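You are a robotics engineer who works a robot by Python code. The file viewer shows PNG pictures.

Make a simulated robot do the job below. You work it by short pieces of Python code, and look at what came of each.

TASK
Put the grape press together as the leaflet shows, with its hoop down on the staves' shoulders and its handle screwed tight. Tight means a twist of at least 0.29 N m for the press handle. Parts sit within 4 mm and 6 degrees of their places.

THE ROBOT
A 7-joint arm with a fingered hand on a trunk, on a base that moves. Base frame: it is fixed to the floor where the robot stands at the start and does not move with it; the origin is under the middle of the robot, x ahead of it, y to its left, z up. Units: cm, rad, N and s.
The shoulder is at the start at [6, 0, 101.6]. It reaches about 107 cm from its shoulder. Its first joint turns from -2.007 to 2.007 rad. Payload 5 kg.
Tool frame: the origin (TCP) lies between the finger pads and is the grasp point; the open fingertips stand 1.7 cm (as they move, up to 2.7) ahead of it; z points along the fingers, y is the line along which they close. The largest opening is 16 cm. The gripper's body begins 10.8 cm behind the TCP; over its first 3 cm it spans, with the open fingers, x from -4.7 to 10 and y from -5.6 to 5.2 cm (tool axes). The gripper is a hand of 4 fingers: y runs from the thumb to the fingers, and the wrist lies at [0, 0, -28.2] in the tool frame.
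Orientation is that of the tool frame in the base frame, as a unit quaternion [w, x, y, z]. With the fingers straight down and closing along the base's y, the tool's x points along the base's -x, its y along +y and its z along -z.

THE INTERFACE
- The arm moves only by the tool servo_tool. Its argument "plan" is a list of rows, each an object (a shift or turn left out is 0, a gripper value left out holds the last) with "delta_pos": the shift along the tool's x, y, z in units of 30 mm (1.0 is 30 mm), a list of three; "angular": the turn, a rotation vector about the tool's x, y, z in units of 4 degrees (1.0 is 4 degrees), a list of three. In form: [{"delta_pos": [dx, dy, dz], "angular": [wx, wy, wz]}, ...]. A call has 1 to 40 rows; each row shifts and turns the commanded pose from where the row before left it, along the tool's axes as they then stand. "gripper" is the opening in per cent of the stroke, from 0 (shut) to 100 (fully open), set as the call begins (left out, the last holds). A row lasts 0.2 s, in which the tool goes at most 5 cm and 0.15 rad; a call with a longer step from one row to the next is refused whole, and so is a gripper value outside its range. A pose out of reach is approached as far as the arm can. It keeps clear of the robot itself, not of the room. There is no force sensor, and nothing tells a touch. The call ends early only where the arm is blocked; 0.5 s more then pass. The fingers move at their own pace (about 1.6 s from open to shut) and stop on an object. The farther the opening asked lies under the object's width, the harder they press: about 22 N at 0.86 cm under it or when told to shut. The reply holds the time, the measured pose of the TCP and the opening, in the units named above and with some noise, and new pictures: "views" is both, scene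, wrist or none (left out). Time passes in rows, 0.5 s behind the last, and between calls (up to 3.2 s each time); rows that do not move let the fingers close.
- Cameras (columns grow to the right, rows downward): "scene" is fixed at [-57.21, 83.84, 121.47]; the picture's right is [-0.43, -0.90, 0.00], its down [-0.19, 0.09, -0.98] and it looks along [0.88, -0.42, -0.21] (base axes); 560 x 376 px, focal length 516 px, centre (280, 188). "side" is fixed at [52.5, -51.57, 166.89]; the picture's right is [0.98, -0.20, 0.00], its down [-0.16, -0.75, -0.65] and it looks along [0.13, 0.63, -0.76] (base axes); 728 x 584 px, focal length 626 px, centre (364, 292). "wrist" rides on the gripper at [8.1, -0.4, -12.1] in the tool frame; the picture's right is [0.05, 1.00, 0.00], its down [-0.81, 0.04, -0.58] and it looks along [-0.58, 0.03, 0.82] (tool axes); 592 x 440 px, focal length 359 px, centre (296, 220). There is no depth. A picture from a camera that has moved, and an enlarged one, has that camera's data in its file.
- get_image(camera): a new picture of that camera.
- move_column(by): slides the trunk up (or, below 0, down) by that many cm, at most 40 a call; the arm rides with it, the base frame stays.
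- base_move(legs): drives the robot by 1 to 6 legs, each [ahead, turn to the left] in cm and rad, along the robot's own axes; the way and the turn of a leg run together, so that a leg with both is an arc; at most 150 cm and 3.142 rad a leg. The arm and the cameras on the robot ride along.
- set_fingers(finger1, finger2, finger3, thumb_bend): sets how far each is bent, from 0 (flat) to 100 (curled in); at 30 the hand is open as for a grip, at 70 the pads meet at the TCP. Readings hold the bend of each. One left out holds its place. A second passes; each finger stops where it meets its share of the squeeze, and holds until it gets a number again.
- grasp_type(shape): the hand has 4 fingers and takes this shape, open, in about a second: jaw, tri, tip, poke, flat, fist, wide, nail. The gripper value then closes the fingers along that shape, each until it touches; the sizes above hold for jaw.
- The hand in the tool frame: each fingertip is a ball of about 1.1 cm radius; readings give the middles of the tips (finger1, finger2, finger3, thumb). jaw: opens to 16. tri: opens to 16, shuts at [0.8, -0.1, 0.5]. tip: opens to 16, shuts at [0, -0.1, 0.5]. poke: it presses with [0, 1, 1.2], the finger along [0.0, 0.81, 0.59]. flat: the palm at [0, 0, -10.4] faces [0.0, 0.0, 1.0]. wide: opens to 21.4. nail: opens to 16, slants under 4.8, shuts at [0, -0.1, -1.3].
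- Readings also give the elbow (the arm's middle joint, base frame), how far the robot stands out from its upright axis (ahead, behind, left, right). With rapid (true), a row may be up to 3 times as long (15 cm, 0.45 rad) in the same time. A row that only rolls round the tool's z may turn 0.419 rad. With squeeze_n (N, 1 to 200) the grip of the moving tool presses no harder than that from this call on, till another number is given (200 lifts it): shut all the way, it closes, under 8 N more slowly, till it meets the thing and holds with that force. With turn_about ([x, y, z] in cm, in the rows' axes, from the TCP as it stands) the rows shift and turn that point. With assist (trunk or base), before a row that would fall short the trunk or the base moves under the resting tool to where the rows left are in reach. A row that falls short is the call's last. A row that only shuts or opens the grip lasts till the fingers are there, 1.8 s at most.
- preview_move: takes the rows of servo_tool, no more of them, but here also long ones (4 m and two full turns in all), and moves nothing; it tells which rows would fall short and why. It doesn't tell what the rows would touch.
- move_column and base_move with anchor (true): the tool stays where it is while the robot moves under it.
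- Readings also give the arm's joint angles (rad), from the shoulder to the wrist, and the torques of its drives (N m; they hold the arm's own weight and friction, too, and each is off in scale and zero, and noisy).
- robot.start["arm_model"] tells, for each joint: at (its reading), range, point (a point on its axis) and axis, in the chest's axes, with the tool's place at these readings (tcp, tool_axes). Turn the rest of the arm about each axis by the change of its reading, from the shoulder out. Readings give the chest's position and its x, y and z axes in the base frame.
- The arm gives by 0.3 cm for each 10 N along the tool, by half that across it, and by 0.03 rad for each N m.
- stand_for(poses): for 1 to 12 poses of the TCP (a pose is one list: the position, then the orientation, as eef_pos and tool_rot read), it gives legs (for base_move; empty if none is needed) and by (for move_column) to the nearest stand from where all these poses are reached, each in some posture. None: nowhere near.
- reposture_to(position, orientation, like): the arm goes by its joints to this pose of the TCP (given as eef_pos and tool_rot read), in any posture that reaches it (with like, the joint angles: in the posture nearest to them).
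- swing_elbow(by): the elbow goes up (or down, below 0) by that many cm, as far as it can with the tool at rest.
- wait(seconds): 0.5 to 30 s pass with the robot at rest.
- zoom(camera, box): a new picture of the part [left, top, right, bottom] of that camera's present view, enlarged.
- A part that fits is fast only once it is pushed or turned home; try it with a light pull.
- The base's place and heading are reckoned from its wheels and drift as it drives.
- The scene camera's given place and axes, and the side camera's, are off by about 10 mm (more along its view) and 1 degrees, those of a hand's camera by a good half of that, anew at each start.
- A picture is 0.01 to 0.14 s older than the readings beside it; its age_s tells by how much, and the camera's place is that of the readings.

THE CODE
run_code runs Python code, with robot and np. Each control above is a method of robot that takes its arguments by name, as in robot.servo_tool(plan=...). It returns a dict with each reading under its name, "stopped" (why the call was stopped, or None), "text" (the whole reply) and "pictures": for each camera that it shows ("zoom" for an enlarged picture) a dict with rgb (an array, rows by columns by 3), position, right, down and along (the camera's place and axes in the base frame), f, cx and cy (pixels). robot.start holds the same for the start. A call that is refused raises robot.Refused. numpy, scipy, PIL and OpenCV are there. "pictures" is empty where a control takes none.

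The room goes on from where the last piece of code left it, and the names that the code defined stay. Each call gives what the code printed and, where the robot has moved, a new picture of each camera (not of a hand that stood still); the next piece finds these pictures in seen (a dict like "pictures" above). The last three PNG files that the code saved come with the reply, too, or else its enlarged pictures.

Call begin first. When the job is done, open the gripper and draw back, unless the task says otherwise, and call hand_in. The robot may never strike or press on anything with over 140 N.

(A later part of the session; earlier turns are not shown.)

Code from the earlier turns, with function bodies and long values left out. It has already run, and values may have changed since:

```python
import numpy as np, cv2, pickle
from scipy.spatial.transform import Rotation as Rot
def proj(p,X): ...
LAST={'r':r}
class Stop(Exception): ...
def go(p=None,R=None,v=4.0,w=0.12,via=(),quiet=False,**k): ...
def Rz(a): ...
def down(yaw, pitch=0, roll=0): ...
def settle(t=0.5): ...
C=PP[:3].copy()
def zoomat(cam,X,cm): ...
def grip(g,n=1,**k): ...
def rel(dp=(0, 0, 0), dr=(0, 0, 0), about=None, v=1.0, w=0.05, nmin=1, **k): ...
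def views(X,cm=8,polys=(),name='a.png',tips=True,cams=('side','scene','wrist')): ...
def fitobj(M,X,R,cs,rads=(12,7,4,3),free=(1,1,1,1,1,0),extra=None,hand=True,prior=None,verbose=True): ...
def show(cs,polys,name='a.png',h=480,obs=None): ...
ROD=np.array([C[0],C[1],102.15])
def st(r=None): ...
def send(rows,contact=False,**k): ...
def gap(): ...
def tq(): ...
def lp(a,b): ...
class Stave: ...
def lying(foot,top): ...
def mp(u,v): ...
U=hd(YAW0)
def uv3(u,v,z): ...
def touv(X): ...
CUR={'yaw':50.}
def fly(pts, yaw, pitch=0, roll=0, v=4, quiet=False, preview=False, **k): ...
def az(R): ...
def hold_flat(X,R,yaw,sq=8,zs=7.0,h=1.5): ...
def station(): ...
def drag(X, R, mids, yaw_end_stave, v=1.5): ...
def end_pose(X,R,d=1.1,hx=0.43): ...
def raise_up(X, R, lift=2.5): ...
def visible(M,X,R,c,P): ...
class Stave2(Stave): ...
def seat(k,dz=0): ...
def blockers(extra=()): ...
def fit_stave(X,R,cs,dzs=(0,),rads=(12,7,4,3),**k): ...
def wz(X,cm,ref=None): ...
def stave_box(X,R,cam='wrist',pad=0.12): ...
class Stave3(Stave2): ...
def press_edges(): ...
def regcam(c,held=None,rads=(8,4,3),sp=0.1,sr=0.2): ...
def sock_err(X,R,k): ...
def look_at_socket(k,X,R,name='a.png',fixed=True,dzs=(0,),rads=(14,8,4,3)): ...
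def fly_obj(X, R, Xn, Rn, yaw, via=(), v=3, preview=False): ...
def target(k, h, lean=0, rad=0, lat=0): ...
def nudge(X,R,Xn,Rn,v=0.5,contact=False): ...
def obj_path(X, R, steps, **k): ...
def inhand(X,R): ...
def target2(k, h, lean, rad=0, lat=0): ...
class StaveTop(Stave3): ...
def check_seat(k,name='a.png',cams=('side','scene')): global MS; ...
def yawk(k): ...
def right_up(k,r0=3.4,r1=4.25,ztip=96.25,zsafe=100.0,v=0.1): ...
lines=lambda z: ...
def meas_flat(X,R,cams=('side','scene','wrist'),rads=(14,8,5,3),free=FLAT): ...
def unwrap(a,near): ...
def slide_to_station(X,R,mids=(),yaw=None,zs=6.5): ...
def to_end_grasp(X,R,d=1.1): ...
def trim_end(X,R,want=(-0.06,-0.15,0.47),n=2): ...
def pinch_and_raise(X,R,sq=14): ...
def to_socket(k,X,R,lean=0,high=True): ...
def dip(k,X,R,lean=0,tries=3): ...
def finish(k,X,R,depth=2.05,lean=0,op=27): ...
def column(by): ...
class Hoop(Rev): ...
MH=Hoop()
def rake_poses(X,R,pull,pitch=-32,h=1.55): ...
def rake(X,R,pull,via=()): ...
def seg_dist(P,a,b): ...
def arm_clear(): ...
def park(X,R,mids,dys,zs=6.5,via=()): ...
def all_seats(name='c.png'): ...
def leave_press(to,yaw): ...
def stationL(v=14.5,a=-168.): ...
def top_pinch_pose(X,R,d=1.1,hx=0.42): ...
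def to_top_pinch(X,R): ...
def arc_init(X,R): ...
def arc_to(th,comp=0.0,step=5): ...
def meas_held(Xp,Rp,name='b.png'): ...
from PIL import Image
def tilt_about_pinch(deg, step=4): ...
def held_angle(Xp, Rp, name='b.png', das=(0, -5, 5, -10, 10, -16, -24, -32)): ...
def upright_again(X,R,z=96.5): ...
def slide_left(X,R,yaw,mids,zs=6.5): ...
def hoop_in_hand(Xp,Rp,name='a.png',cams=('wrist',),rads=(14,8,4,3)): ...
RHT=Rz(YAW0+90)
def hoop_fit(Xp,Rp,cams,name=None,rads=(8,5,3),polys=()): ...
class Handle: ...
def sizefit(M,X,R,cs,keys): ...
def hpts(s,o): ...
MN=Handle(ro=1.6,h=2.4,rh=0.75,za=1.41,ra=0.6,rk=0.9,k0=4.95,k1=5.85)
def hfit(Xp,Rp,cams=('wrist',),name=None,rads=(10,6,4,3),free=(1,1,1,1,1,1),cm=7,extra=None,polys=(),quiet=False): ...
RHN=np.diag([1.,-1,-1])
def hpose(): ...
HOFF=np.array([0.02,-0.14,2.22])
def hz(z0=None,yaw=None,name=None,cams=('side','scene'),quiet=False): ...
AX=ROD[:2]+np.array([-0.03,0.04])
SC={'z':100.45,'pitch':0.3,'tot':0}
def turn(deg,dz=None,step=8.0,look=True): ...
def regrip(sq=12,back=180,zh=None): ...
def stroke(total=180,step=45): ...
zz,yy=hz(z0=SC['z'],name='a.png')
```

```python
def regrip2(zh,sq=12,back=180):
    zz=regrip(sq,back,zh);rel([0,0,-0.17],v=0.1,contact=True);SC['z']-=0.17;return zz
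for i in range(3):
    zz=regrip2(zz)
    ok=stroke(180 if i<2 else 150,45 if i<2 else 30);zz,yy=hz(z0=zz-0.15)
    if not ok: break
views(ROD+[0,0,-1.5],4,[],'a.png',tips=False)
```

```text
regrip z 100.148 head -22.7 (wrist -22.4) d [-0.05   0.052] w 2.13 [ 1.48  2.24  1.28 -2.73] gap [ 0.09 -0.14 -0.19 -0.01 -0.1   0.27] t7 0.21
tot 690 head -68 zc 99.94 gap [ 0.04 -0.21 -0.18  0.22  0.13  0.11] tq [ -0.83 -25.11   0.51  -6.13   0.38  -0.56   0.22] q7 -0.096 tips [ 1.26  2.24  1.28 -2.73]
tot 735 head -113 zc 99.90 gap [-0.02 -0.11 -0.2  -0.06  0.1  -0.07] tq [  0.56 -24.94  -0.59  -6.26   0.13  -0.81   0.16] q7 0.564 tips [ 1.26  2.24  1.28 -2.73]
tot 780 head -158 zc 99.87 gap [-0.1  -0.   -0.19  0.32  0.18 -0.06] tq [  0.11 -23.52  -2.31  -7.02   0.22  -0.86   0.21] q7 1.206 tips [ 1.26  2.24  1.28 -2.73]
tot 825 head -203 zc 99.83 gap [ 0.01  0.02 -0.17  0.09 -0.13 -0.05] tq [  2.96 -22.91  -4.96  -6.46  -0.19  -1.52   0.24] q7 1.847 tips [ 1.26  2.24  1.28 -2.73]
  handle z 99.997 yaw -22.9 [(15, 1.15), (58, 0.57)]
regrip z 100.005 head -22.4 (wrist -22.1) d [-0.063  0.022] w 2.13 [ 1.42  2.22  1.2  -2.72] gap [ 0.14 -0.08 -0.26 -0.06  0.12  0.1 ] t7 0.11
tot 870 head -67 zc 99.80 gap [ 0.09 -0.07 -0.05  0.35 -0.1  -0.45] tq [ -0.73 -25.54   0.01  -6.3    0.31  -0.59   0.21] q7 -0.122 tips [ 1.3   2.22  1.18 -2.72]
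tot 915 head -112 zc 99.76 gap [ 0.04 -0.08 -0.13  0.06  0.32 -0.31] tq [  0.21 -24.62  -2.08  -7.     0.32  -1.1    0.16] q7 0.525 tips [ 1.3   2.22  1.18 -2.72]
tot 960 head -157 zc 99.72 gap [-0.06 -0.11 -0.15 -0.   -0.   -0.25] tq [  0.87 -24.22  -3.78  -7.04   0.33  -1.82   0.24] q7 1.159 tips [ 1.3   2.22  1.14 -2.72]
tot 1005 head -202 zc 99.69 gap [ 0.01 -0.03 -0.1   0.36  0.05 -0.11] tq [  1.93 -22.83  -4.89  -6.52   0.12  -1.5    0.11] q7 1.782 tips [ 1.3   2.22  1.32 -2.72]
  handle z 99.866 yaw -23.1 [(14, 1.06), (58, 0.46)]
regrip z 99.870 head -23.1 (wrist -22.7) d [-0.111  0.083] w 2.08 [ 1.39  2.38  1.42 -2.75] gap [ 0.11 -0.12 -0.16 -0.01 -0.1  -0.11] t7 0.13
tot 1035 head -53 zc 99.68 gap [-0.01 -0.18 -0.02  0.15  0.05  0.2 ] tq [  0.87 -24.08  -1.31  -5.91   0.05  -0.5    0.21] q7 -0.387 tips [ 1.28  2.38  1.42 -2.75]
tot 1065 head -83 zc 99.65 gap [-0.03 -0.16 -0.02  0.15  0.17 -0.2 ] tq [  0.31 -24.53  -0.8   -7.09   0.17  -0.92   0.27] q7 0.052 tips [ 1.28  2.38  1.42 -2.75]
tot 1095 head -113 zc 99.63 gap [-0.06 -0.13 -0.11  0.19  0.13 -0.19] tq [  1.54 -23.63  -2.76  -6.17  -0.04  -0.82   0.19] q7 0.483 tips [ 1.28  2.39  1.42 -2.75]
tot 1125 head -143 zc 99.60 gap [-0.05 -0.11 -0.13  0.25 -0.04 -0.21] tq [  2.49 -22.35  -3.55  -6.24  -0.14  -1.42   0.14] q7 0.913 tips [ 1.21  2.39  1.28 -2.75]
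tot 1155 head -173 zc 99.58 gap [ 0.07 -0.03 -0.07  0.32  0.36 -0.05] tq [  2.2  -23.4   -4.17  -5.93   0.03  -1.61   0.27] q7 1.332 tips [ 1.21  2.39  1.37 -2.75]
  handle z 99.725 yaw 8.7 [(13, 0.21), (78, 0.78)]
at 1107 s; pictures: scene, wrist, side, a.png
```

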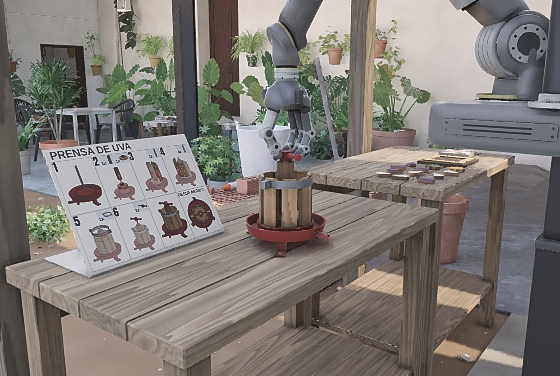

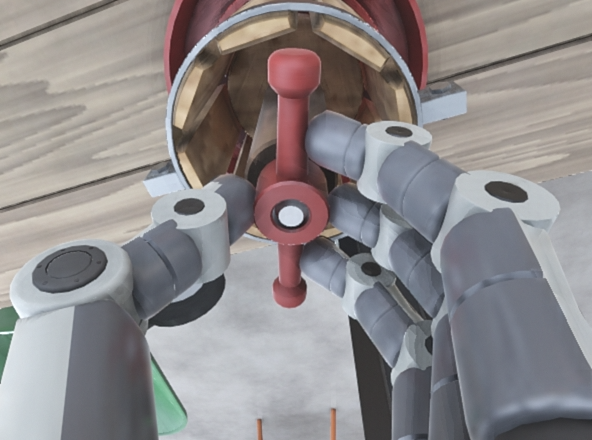

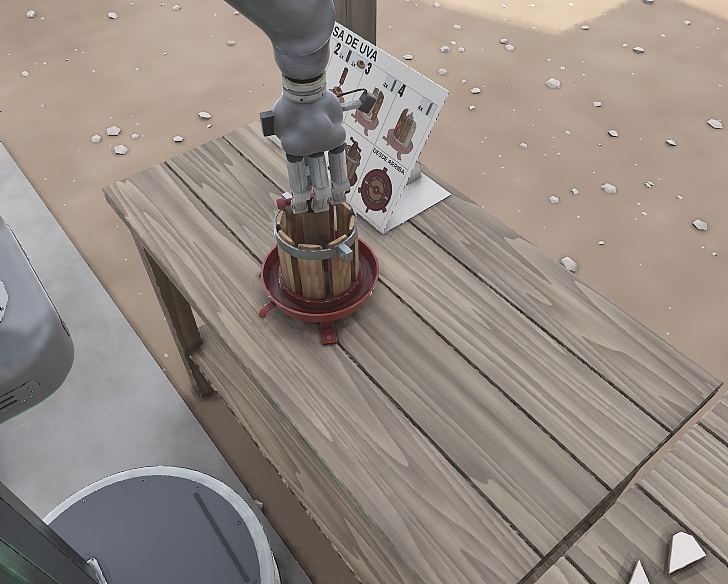

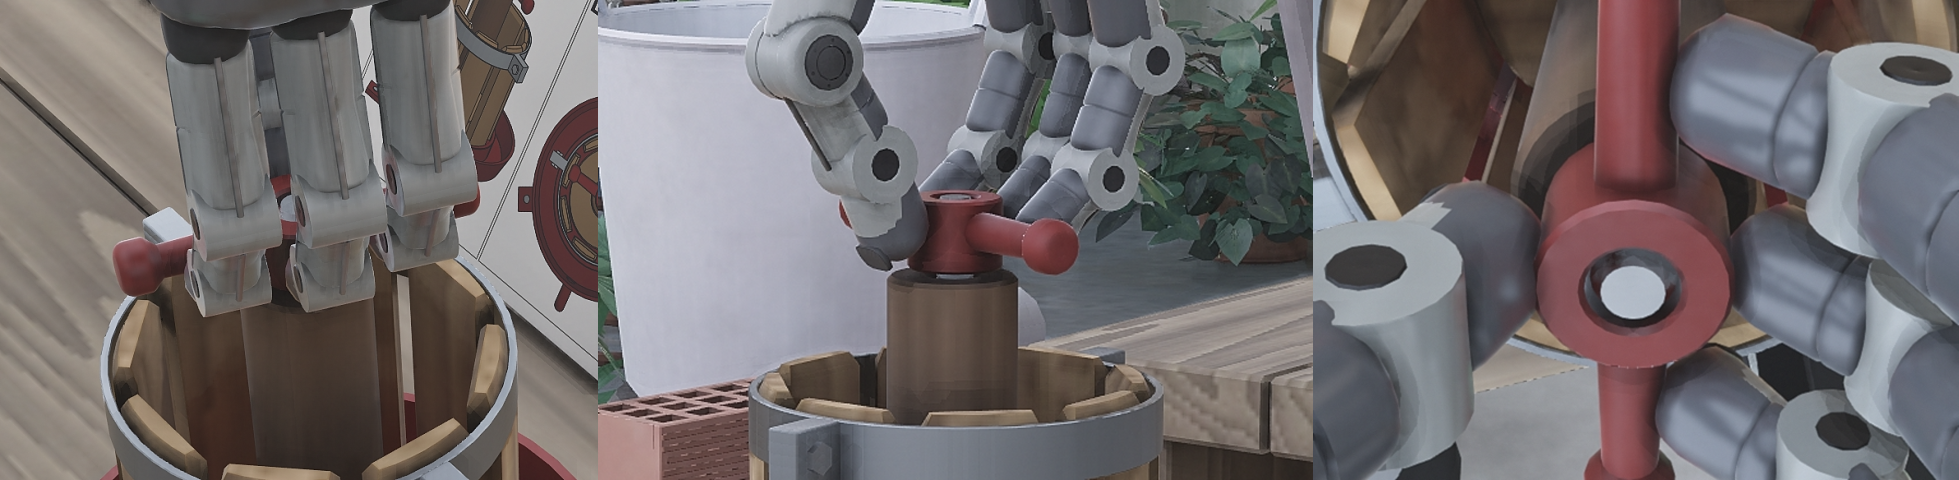

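```python
def regrip3(zh,sq=12,back=180,elbow=True):
    global AX
    grip(38,contact=True);settle(0.5)
    rel([0,0,3.3],v=1.2)
    y0=CUR['yaw']
    zz,yy=hz(z0=zh,yaw=y0+180,cams=('side','scene'),quiet=True)
    Xa,Ra=hfit(np.r_[ROD[:2],zz],Rz(yy),free=(1,1,1,0,0,1),quiet=True);pa=st()[0]-np.array(LAST['r']['eef_pos'])
    y1=unwrap(yy-180+back,y0+back);R1=down(y1);P=np.r_[ROD[:2],zz]-R1@HOFF
    fly([P+[0,0,3.3]],y1,v=2,quiet=True)
    if elbow: r=robot.swing_elbow(by=10);st(r);print('elbow',r['joint angles'],gap())
    Xw,Rw=hfit(np.r_[ROD[:2],zz],R1@RHN,free=(1,1,1,0,0,1),quiet=True);yw=unwrap(np.degrees(np.arctan2(Rw[1,0],Rw[0,0]))+180,y1)
    print('d',Xa-np.r_[ROD[:2],zz],Xw-np.r_[ROD[:2],zz],'yaw',y1,yw)
    if abs(yw-y1)>5 or np.linalg.norm(Xw[:2]-ROD[:2])>0.35: raise Stop('regrip view')
    AX=(Xa[:2]+2*Xw[:2])/3;zc=(Xw[2]+0.12+zz)/2
    y2=(y1+yw)/2;R1=down(y2);go(np.r_[AX,zc]-R1@HOFF,R1,v=0.9,quiet=True,contact=True);CUR['yaw']=y2;SC['z']=zc
    t0=np.mean([np.array(settle(0.5)['joint torques']) for i in range(3)],0)
    r=grip(0,squeeze_n=sq,contact=True);r=settle(1.0)
    t1=np.mean([np.array(settle(0.5)['joint torques']) for i in range(2)],0)
    print('regrip z %.3f zc %.3f head %.1f'%(zz,zc,y2),'w',r['width'],np.array(r['fingertips'])[:,1],'gap',gap(),'\n t0',t0,'\n t1',t1)
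    SC['t0']=t0;return zz
zz=regrip3(zz)
ok=stroke(90,30)
if ok: ok=stroke(90,15)
zz,yy=hz(z0=zz-0.15)
views(ROD+[0,0,-1.5],4,[],'a.png',tips=False)
```

```text
elbow [-0.093, 0.482, 0.052, 1.899, -0.267, 0.885, -1.337] [ 0.2   0.07 -0.2   0.1   0.01 -0.14]
d [-0.099  0.112  0.037] [-0.111  0.079  0.061] yaw 8.187582627843796 8.141269569694487
regrip z 99.728 zc 99.819 head 8.2 w 2.12 [ 1.36  2.26  1.32 -2.61] gap [ 0.15 -0.02 -0.17  0.11  0.01 -0.14] 
 t0 [  0.5   -25.667   0.893  -5.977   0.11    0.073   0.163] 
 t1 [  0.55  -26.385   0.77   -6.19    0.08    0.06    0.205]
tot 1185 head -22 zc 99.79 gap [ 0.14 -0.1  -0.17 -0.02 -0.11 -0.07] tq [  0.11 -26.01  -0.14  -5.87   0.19  -0.01   0.19] q7 -0.86 tips [ 1.36  2.26  1.32 -2.61]
tot 1215 head -52 zc 99.77 gap [ 0.14 -0.1  -0.16  0.   -0.26 -0.12] tq [ -0.39 -26.    -0.34  -5.64   0.23   0.1    0.25] q7 -0.431 tips [ 1.36  2.26  1.32 -2.61]
tot 1245 head -82 zc 99.74 gap [ 0.06 -0.07 -0.12  0.09 -0.08 -0.05] tq [  0.2  -25.16  -1.63  -6.22   0.16  -0.05   0.21] q7 -0.002 tips [ 1.36  2.26  1.32 -2.61]
tot 1260 head -97 zc 99.73 gap [ 0.08 -0.07 -0.12  0.17  0.15  0.03] tq [ -0.23 -25.28  -1.95  -5.67   0.14  -0.16   0.27] q7 0.213 tips [ 1.36  2.26  1.32 -2.61]
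tot 1275 head -112 zc 99.72 gap [ 0.17 -0.11 -0.07 -0.06  0.09 -0.09] tq [  0.56 -25.57  -2.16  -6.01   0.12   0.05   0.31] q7 0.429 tips [ 1.17  2.26  1.32 -2.61]
tot 1290 head -127 zc 99.71 gap [ 0.17 -0.11 -0.09 -0.15 -0.2  -0.09] tq [ -0.16 -23.55  -1.97  -5.6    0.18  -0.01   0.19] q7 0.649 tips [ 1.17  2.26  1.32 -2.61]
tot 1305 head -142 zc 99.69 gap [ 0.1  -0.08 -0.08  0.07  0.15 -0.1 ] tq [ -0.93 -23.07  -2.6   -5.05   0.33   0.06   0.16] q7 0.846 tips [ 1.37  2.26  1.32 -2.61]
tot 1320 head -157 zc 99.68 gap [ 0.11 -0.08 -0.08  0.02 -0.11  0.02] tq [ -0.44 -22.99  -3.02  -5.22   0.44   0.03   0.26] q7 1.059 tips [ 1.37  2.26  1.32 -2.61]
tot 1335 head -172 zc 99.67 gap [ 0.03 -0.07 -0.04 -0.01  0.11  0.1 ] tq [  0.26 -23.24  -3.21  -5.44   0.29  -0.04   0.21] q7 1.265 tips [ 1.37  2.26  1.32 -2.61]
  handle z 99.581 yaw 9.4 [(15, 0.4), (77, 0.81)]
at 1132 s; pictures: scene, wrist, side, a.png
```

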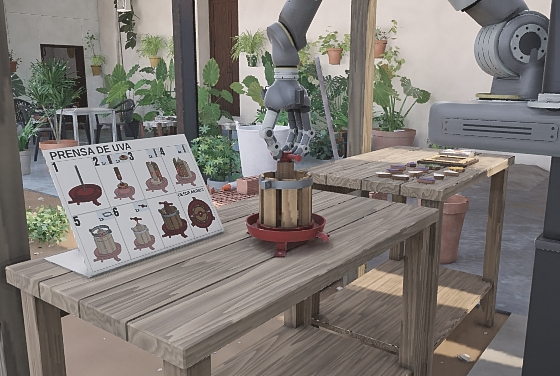

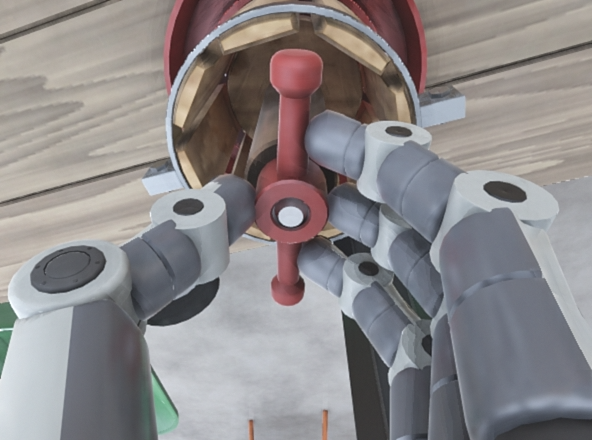

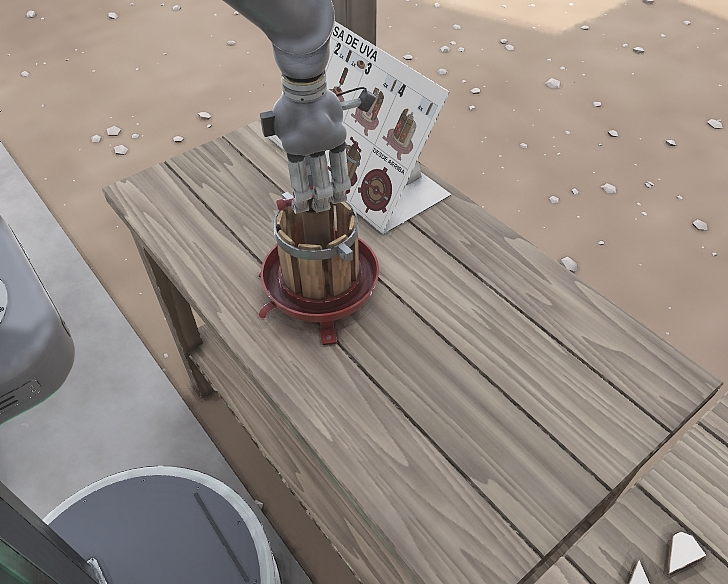

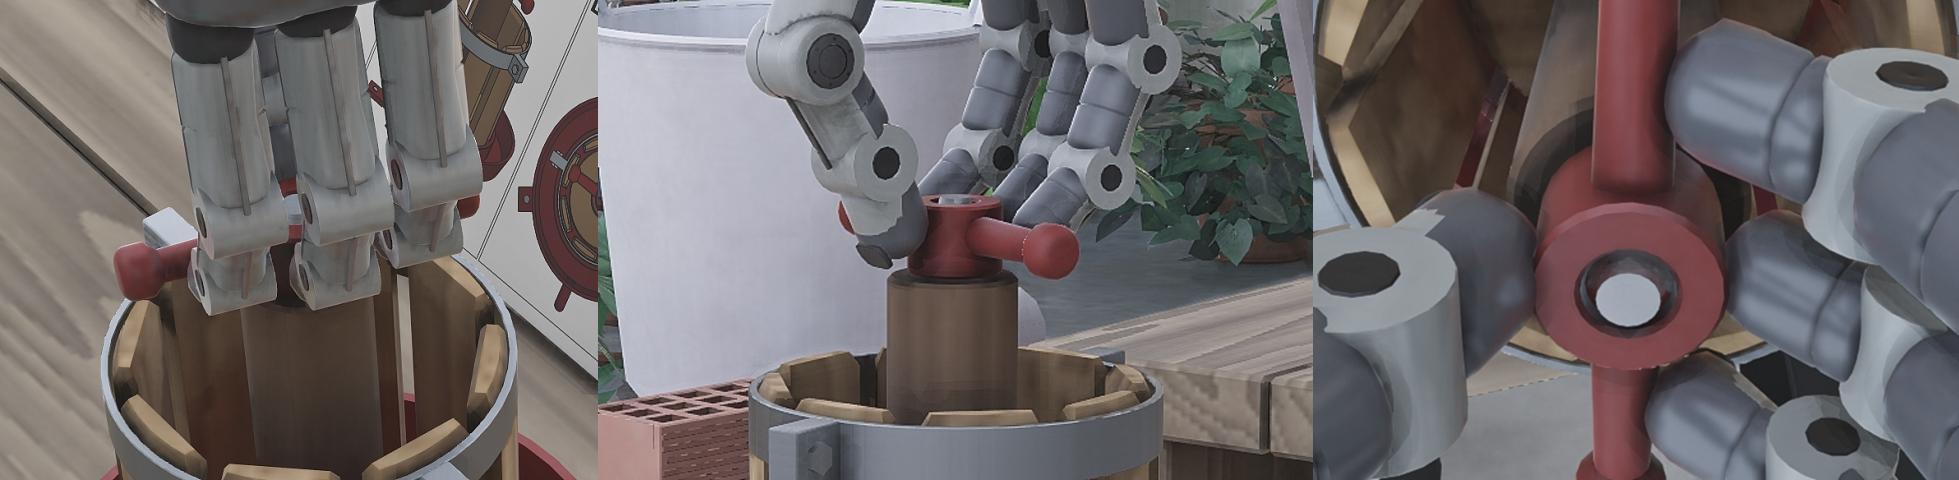

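```python
zz=regrip3(zz,sq=22)
def t7(n=4):
    v=[tq()[6]]+[settle(0.5)['joint torques'][6] for i in range(n-1)];return float(np.mean(v))
def handle_yaw():
    Xp,Rp=hpose();X,R=hfit(np.r_[AX,Xp[2]-0.1],Rp,free=(1,1,1,0,0,1),quiet=True,rads=(20,10,6,4,3));return unwrap(np.degrees(np.arctan2(R[1,0],R[0,0]))+180,CUR['yaw'])
LOG=[]
for i in range(14):
    turn(8,step=4,look=False);t=t7(3);hy=handle_yaw();LOG.append((CUR['yaw'],hy,t));print('   >>> head %.1f handle %.1f t7 %.3f'%LOG[-1])
    if t>0.33: break
views(ROD+[0,0,-1.5],4,[],'a.png',tips=False)
```

```text
elbow [-0.126, 0.482, 0.009, 1.897, -0.237, 0.885, -1.377] [ 0.14  0.01 -0.14  0.1   0.02 -0.09]
d [-0.17   0.034 -0.027] [-0.101  0.043  0.021] yaw 8.804175887323908 8.575450708829862
regrip z 99.579 zc 99.650 head 8.7 w 1.96 [ 1.29  2.26  1.36 -2.63] gap [ 0.13 -0.15 -0.11  0.23  0.02  0.03] 
 t0 [  0.517 -25.603   0.383  -5.87    0.12    0.1     0.147] 
 t1 [ -0.025 -25.865   0.33   -5.88    0.125   0.12    0.15 ]
tot 1343 head 1 zc 99.64 gap [ 0.13 -0.15 -0.08  0.46  0.23  0.23] tq [  0.87 -28.7    0.34  -6.87   0.22   0.12   0.14] q7 -1.258 tips [ 1.29  2.26  1.36 -2.63]
   >>> head 0.7 handle 0.8 t7 0.187
tot 1351 head -7 zc 99.64 gap [ 0.12 -0.16 -0.08  0.23 -0.01  0.09] tq [ -0.57 -29.68   0.24  -7.22   0.17  -0.1    0.16] q7 -1.133 tips [ 1.29  2.26  1.36 -2.71]
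   >>> head -7.3 handle -7.2 t7 0.197
tot 1359 head -15 zc 99.63 gap [ 0.15  0.01 -0.06  0.47  0.05  0.25] tq [  0.26 -29.07  -0.15  -7.69   0.33  -0.26   0.18] q7 -1.021 tips [ 1.29  2.26  1.36 -2.71]
   >>> head -15.3 handle -15.1 t7 0.167
tot 1367 head -23 zc 99.62 gap [ 0.15  0.01 -0.05  0.36  0.04  0.24] tq [ -0.06 -29.21  -0.03  -7.26   0.26  -0.45   0.19] q7 -0.902 tips [ 1.29  2.26  1.36 -2.71]
   >>> head -23.3 handle -23.0 t7 0.207
tot 1375 head -31 zc 99.62 gap [ 0.15  0.01 -0.05  0.25  0.05  0.21] tq [  0.23 -29.22  -0.04  -7.82   0.27  -0.19   0.22] q7 -0.782 tips [ 1.29  2.26  1.36 -2.71]
   >>> head -31.3 handle -31.1 t7 0.210
tot 1383 head -39 zc 99.61 gap [ 0.15  0.02 -0.05  0.25  0.03  0.16] tq [  0.56 -29.26  -0.12  -7.9    0.23  -0.1    0.17] q7 -0.661 tips [ 1.17  2.26  1.36 -2.71]
   >>> head -39.3 handle -39.0 t7 0.183
tot 1391 head -47 zc 99.60 gap [ 0.14  0.02 -0.04  0.32 -0.14  0.39] tq [ -0.69 -28.85  -0.63  -8.15   0.58  -0.93   0.22] q7 -0.548 tips [ 1.2   2.26  1.36 -2.71]
   >>> head -47.3 handle -46.9 t7 0.207
tot 1399 head -55 zc 99.60 gap [ 0.16 -0.05 -0.1   0.05 -0.15  0.44] tq [  0.53 -29.55  -0.73  -7.86   0.33  -0.26   0.19] q7 -0.426 tips [ 1.2   2.26  1.36 -2.71]
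   >>> head -55.3 handle -54.8 t7 0.187
tot 1407 head -63 zc 99.59 gap [ 0.16 -0.06 -0.09  0.13 -0.22  0.13] tq [ -0.38 -28.83  -1.95  -7.53   0.31  -0.57   0.18] q7 -0.309 tips [ 1.2   2.26  1.36 -2.71]
   >>> head -63.3 handle -62.8 t7 0.173
tot 1415 head -71 zc 99.58 gap [ 0.15 -0.06 -0.08 -0.07 -0.09  0.27] tq [  0.33 -28.37  -1.18  -7.57   0.36   0.03   0.18] q7 -0.192 tips [ 1.2   2.26  1.36 -2.71]
   >>> head -71.3 handle -71.0 t7 0.210
tot 1423 head -79 zc 99.58 gap [ 0.11 -0.04 -0.14  0.03 -0.32  0.18] tq [ -0.01 -28.    -1.88  -7.34   0.32  -0.48   0.15] q7 -0.073 tips [ 1.2   2.26  1.36 -2.71]
   >>> head -79.3 handle -78.9 t7 0.173
tot 1431 head -87 zc 99.57 gap [ 0.14 -0.02 -0.11  0.17 -0.16  0.07] tq [ -0.96 -28.84  -1.93  -7.74   0.52  -0.69   0.24] q7 0.023 tips [ 1.16  2.13  1.22 -2.7 ]
   >>> head -87.3 handle -86.8 t7 0.197
tot 1439 head -95 zc 99.56 gap [ 0.14 -0.03 -0.1   0.17  0.15 -0.04] tq [ -0.8  -28.71  -1.33  -8.26   0.37  -0.6    0.22] q7 0.133 tips [ 1.16  2.13  1.22 -2.7 ]
   >>> head -95.3 handle -94.9 t7 0.173
tot 1447 head -103 zc 99.56 gap [ 0.13 -0.03 -0.1  -0.09 -0.07 -0.18] tq [ -1.14 -27.82  -2.45  -8.24   0.64  -0.46   0.27] q7 0.257 tips [ 1.16  2.13  1.22 -2.7 ]
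   >>> head -103.3 handle -102.9 t7 0.233
at 1174 s; pictures: scene, wrist, side, a.png
```

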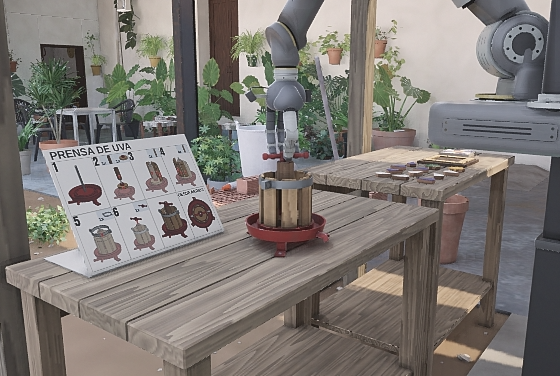

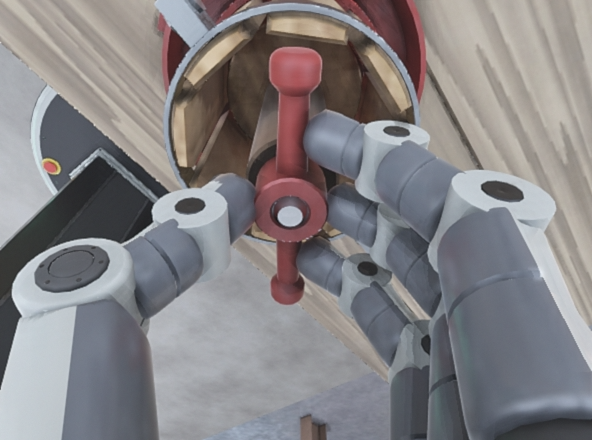

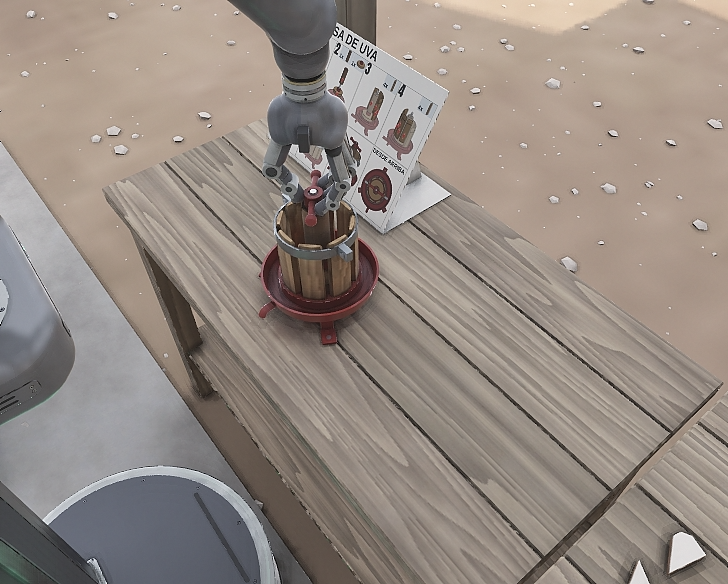

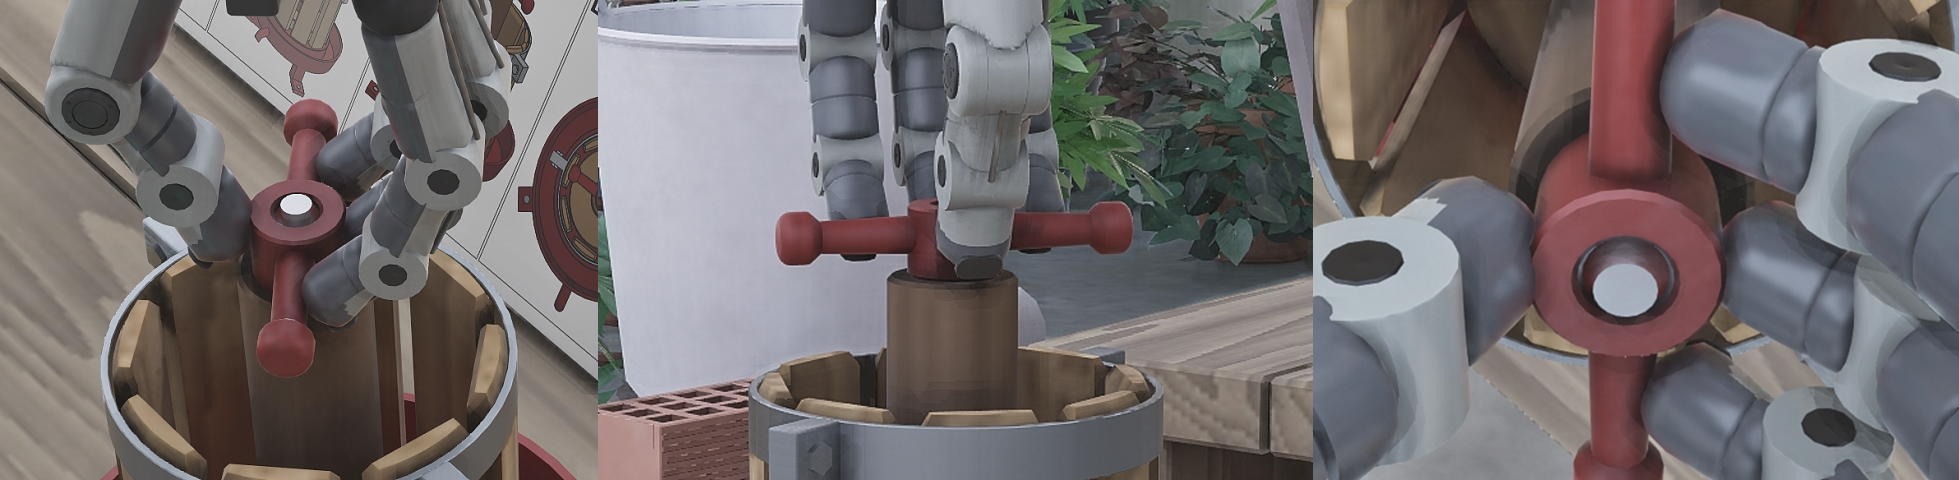

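```python
hz(z0=99.5)
rel([0,0,-0.12],v=0.1,contact=True);SC['z']-=0.12
for i in range(10):
    turn(8,step=4,look=False);t=t7(3);hy=handle_yaw();LOG.append((CUR['yaw'],hy,t));print('   >>> head %.1f handle %.1f t7 %.3f'%LOG[-1])
    if t>0.33: break
hz(z0=99.5)
views(ROD+[0,0,-1.5],4,[],'a.png',tips=False)
```

```text
handle z 99.476 yaw 76.8 [(75, 0.99), (78, 0.67)]
tot 1455 head -111 zc 99.43 gap [ 0.15 -0.09 -0.05 -0.12 -0.22  0.28] tq [ -0.99 -27.29  -2.21  -7.75   0.68  -0.65   0.2 ] q7 0.367 tips [ 1.16  2.13  1.22 -2.7 ]
   >>> head -111.3 handle -110.8 t7 0.210
tot 1463 head -119 zc 99.42 gap [ 0.14 -0.09 -0.05 -0.21  0.14  0.33] tq [ -0.39 -28.25  -2.67  -8.04   0.62  -0.89   0.12] q7 0.476 tips [ 1.16  2.13  1.22 -2.7 ]
   >>> head -119.3 handle -118.6 t7 0.200
tot 1471 head -127 zc 99.42 gap [ 0.13 -0.09 -0.04  0.05 -0.36  0.13] tq [ -1.5  -27.07  -2.84  -7.92   0.65  -0.62   0.3 ] q7 0.595 tips [ 1.16  2.13  1.22 -2.7 ]
   >>> head -127.3 handle -126.6 t7 0.313
tot 1479 head -135 zc 99.41 gap [ 0.15 -0.02  0.06 -0.21 -0.09  0.34] tq [ -1.32 -26.96  -3.45  -7.63   0.7   -0.6    0.33] q7 0.703 tips [ 1.16  2.33  1.31 -2.7 ]
   >>> head -135.3 handle -133.8 t7 0.357
  handle z 99.452 yaw 46.4 [(42, 0.68), (80, 0.88)]
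at 1181 s; pictures: scene, wrist, side, a.png
```

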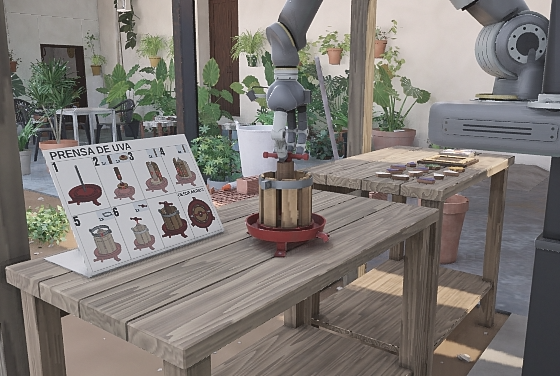

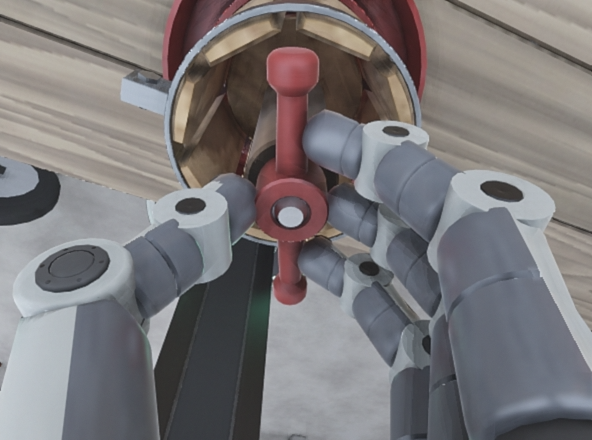

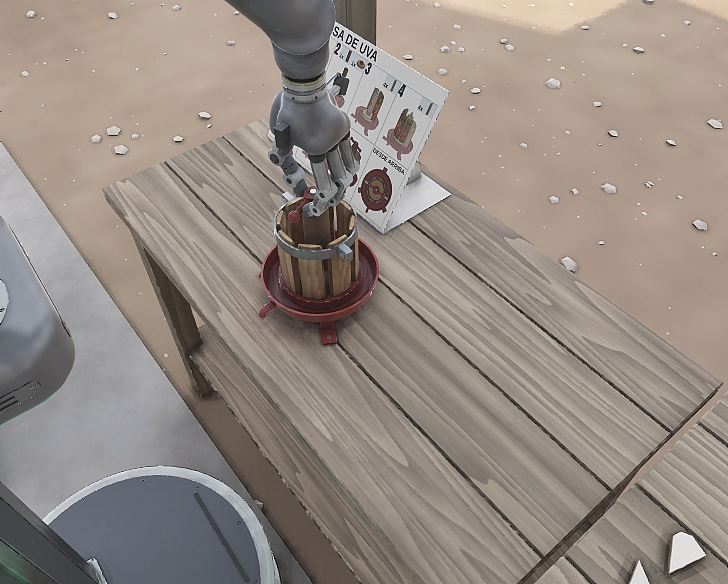

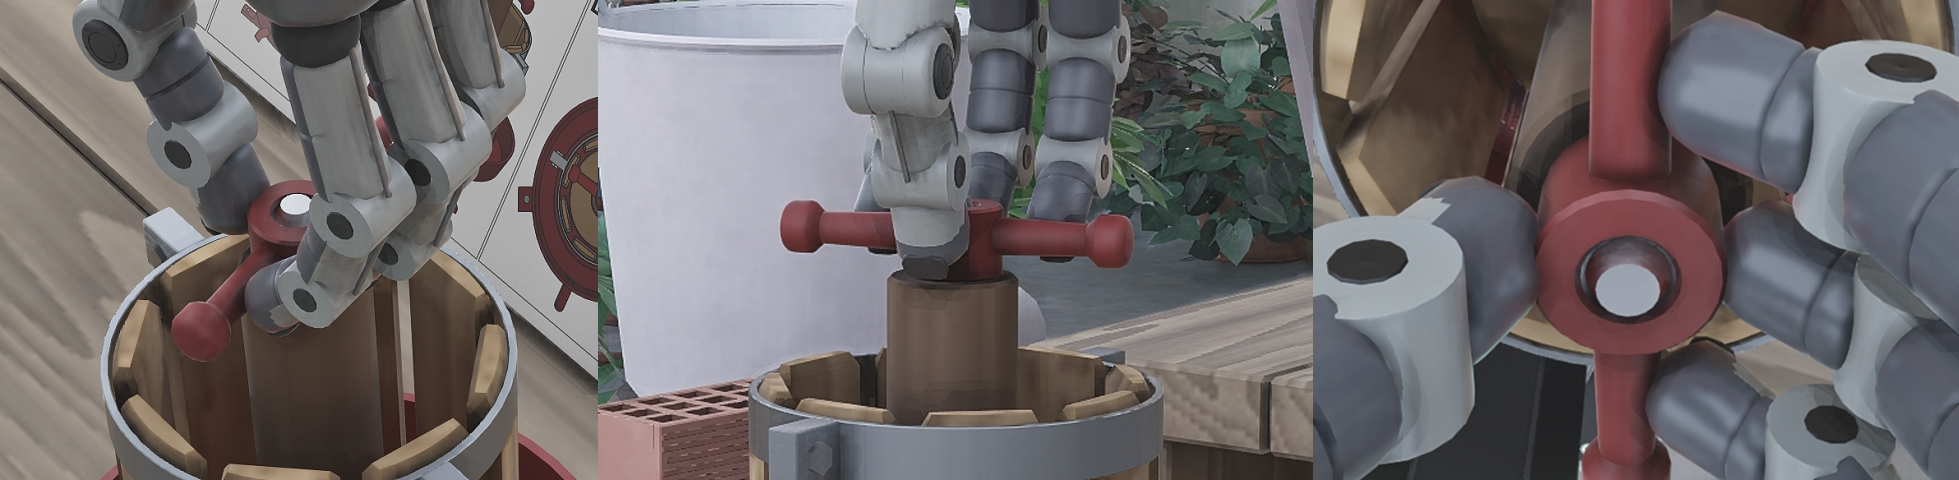

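```python
for i in range(12):
    turn(4,step=2,dz=0,look=False);t=t7(6);hy=handle_yaw();LOG.append((CUR['yaw'],hy,t));print('   >>> head %.1f handle %.1f t7 %.3f'%LOG[-1])
    if t>0.60 or hy-CUR['yaw']>8: break
hz(z0=99.5)
views(ROD+[0,0,-1.5],4,[],'a.png',tips=False)
```

```text
tot 1483 head -139 zc 99.41 gap [ 0.14 -0.02  0.06  0.04 -0.11  0.42] tq [ -0.54 -26.84  -3.5   -8.11   0.72  -0.65   0.44] q7 0.759 tips [ 1.09  2.24  1.31 -2.7 ]
   >>> head -139.3 handle -137.1 t7 0.382
tot 1487 head -143 zc 99.41 gap [0.19 0.05 0.08 0.07 0.14 0.61] tq [  0.25 -25.96  -3.27  -7.01   0.41  -0.29   0.33] q7 0.812 tips [ 1.02  2.28  1.54 -2.66]
   >>> head -143.3 handle -138.0 t7 0.328
tot 1491 head -147 zc 99.41 gap [ 0.21  0.04  0.11 -0.21  0.3   0.55] tq [  0.91 -25.09  -3.87  -5.68   0.26   0.27   0.5 ] q7 0.867 tips [ 0.91  2.28  1.64 -2.56]
   >>> head -147.3 handle -140.2 t7 0.428
tot 1495 head -151 zc 99.41 gap [ 0.21  0.01  0.11 -0.08 -0.14  0.74] tq [  0.98 -25.22  -3.36  -6.5    0.4    0.4    0.4 ] q7 0.925 tips [ 0.89  2.28  1.64 -2.56]
   >>> head -151.3 handle -143.3 t7 0.458
tot 1499 head -155 zc 99.41 gap [ 0.23  0.01  0.11 -0.14  0.09  0.6 ] tq [  0.53 -25.76  -4.14  -6.31   0.5    0.19   0.47] q7 0.977 tips [ 0.96  2.22  1.64 -2.56]
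   >>> head -155.3 handle -158.2 t7 0.485
tot 1503 head -159 zc 99.41 gap [ 0.27 -0.    0.13 -0.2  -0.15  0.87] tq [  0.2  -24.83  -4.25  -6.18   0.5    0.36   0.52] q7 1.035 tips [ 0.77  2.24  1.66 -2.56]
   >>> head -159.3 handle -158.6 t7 0.573
tot 1507 head -163 zc 99.41 gap [ 0.27  0.01  0.09 -0.02  0.11  0.8 ] tq [  0.6  -24.45  -3.77  -5.82   0.57   0.47   0.67] q7 1.086 tips [ 0.87  2.24  1.66 -2.56]
   >>> head -163.3 handle -171.4 t7 0.622
  handle z 99.529 yaw 18.1 [(5, 0.32), (72, 1.1)]
at 1204 s; pictures: scene, wrist, side, a.png
```

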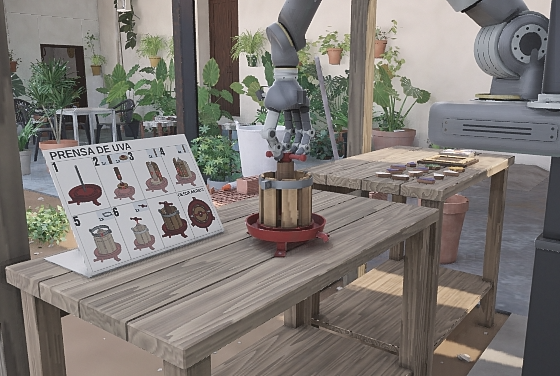

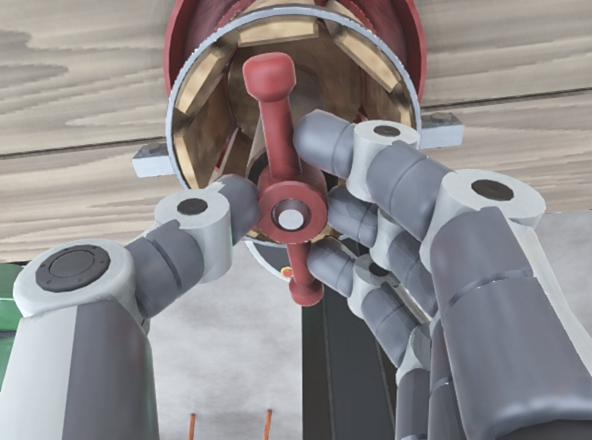

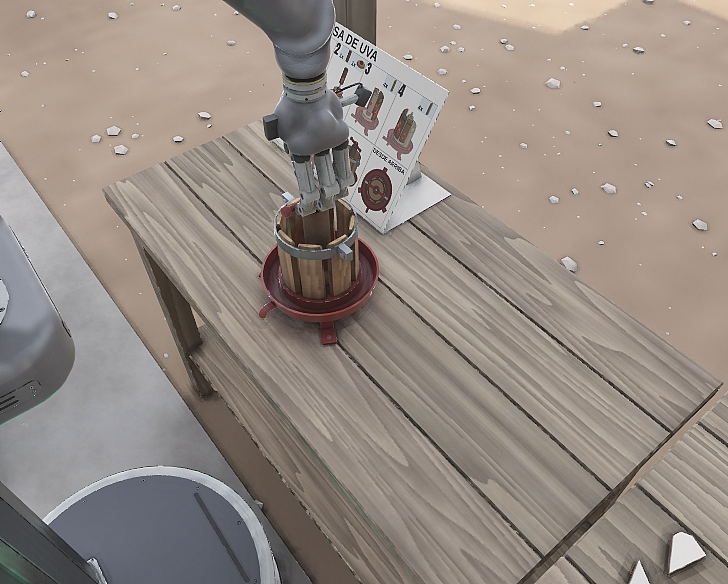

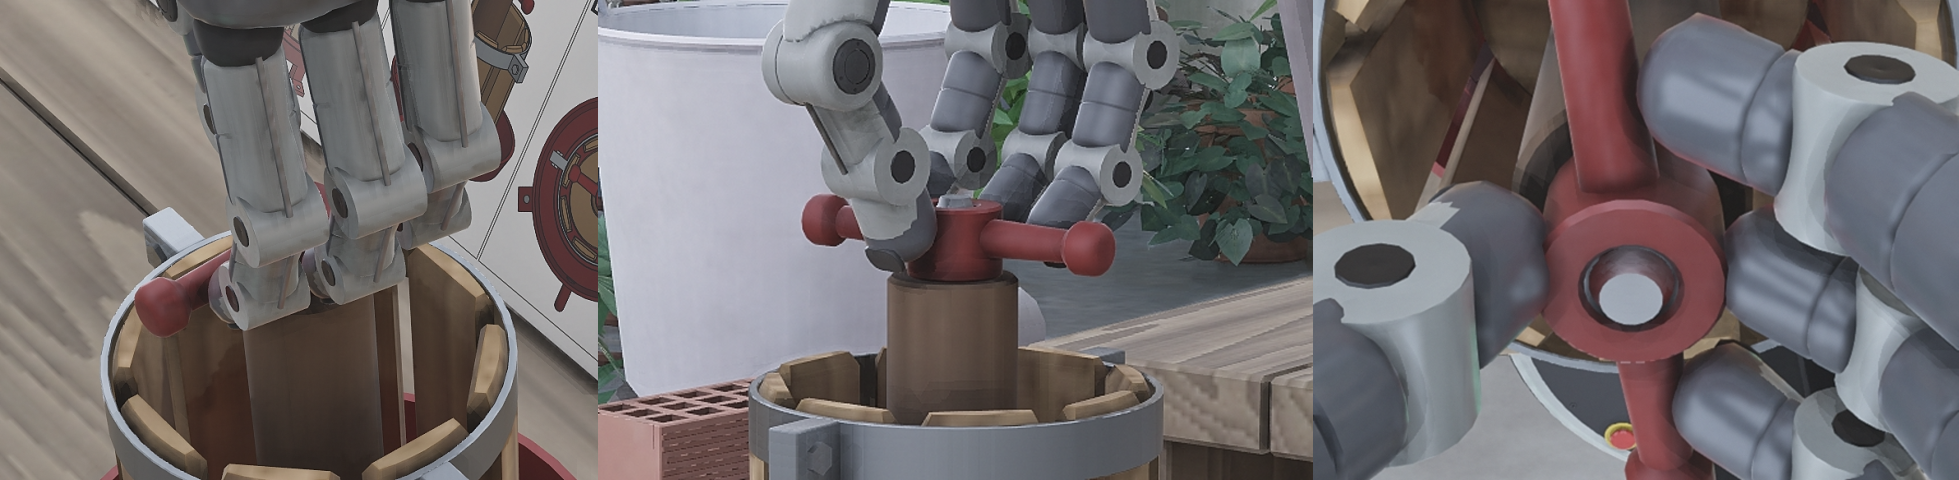

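```python
def yaw_multi(cams,y0s,z=99.46,name=None):
    cs=[zoomat(c,np.r_[ROD[:2],z+1.3],7) for c in cams];best=None
    for y in y0s:
        X,R=fitobj(MN,np.r_[ROD[:2],z],Rz(y),cs,rads=(8,5,3),free=(1,1,1,0,0,1) if cams==('wrist',) else (0,0,1,0,0,1),verbose=False)
        s=sum((np.abs(((proj(c,X+P@R.T)-m)*n).sum(1))<1.0).sum() for c,(P,m,n) in zip(cs,fitobj.obs) if len(P))
        if best is None or s>best[0]: best=(s,X,R)
    s,X,R=best;print(cams,'X',X,'yaw %.1f'%np.degrees(np.arctan2(R[1,0],R[0,0])),s)
    if name: show(cs,MN.polys(X,R),name)
    return X,R
print('t7 loaded',t7(8),gap())
yaw_multi(('wrist',),range(18,42,3));yaw_multi(('side','scene'),range(18,42,3))
grip(45,contact=True);settle(1.0);print('t7 free',t7(8),gap())
rel([0,0,4],v=1.0);settle(2)
yaw_multi(('wrist',),range(18,42,3));XNF,RNF=yaw_multi(('side','scene'),range(18,42,3),name='a.png')
```

```text
t7 loaded 0.6287499999999999 [ 0.27  0.    0.09 -0.02  0.11  0.8 ]
('wrist',) X [59.384 24.868 99.465] yaw 27.6 49
('side', 'scene') X [59.514 24.859 99.47 ] yaw 26.3 55
t7 free 0.175 [0.26 0.03 0.11 0.08 0.24 0.11]
('wrist',) X [59.342 24.86  99.393] yaw 28.7 82
('side', 'scene') X [59.514 24.859 99.49 ] yaw 28.2 93
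at 1218 s; pictures: scene, wrist, side, a.png
```

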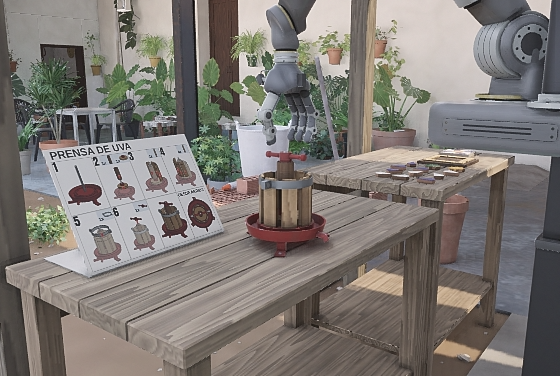

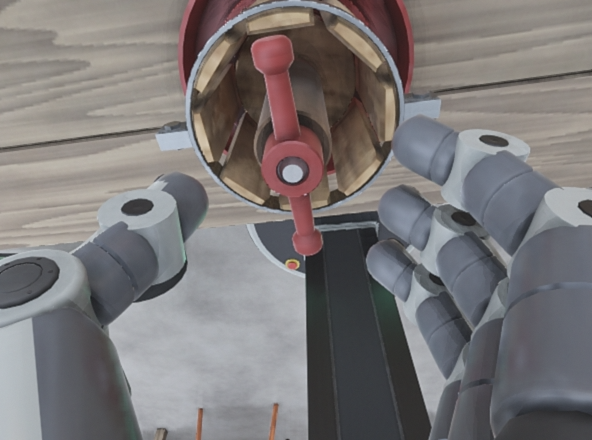

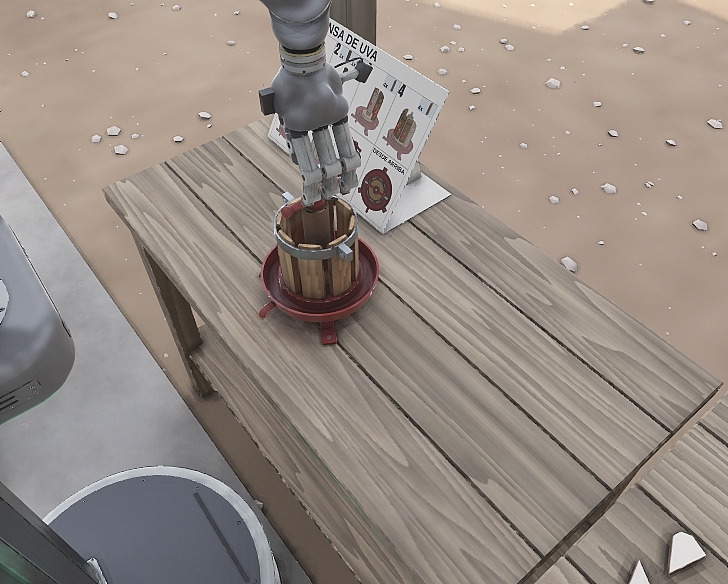

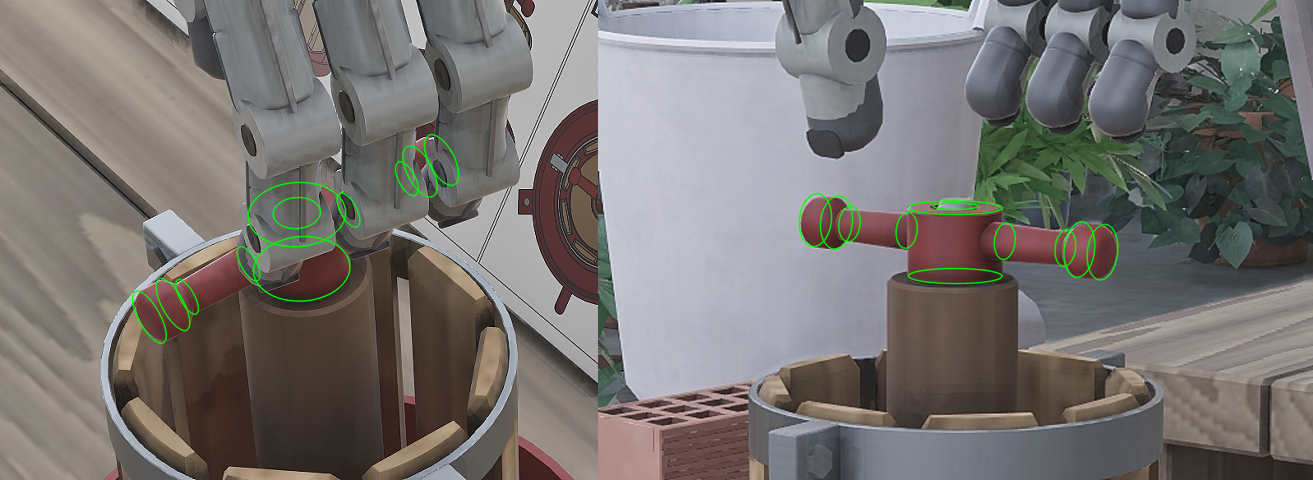

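```python
fly([np.r_[ROD[:2],112],np.r_[(ROD+U*2)[:2],117]],-153,v=2.5)
grip(100)
p=st()[0]
pv=fly([np.r_[(ROD-U*4)[:2],114]],-153,-25,preview=True);print(pv)
if 'every' in pv:
    fly([np.r_[(ROD-U*4)[:2],114]],-153,-25,v=2)
cw=zoomat('wrist',C+[0,0,11],11);Image.fromarray(cw['rgb']).resize((1184,880)).save('a.png')
via=[uv3(58,-20,116),uv3(52,-42,108)]
pv=fly(via,-110,preview=True);print(pv)
fly(via,-110,v=3);settle(2);arm_clear()
cs=[zoomat('side',C+[0,0,9],13),zoomat('scene',C+[0,0,9],13)];show(cs,[],'b.png',h=720)
X,R=fitobj(MH,np.r_[C[:2],93.7],RHT,cs,rads=(6,4,3),free=(1,1,1,1,1,1),extra=blockers());print('hoop',X-C,np.degrees(np.arctan2(R[1,0],R[0,0])),np.degrees(R[:2,2]))
yaw_multi(('side','scene'),range(22,36,3))
all_seats()
```

```text
at [ 66.538  -5.039 117.   ] gap [ 0.23 -0.02  0.    0.07  0.12 -0.16] q [-0.78  0.49 -0.85  1.73  0.04  1.31  0.98] w 7.21 cz 126.42
every row is in reach
at [ 60.458  -4.81  113.9  ] gap [ 0.08  0.13 -0.09  0.28  0.21  0.19] q [-1.23  0.08 -1.09  2.33 -0.04  0.39  1.55] w 15.97 cz 126.42
every row is in reach
at [ 52.176 -42.212 108.07 ] gap [ 0.22 -0.1   0.06  0.16  0.11 -0.24] q [-0.04  0.57 -0.87  1.92  0.26  1.07 -0.6 ] w 15.97 cz 126.45
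forearm to rod top 51.7 elbow [ 36.32  -13.175 157.71 ] wrist [ 52.024 -42.04  136.209]
fit [59.492 24.827 93.703] z-axis [ 0.002 -0.     1.   ] [(256, 0.49), (206, 0.47)]
hoop [-0.022 -0.032  9.978] 116.72027885377273 [ 0.11  -0.026]
('side', 'scene') X [59.514 24.859 99.484] yaw 28.7 133
at 1229 s; pictures: scene, wrist, side, a.png, b.png, c.png
```

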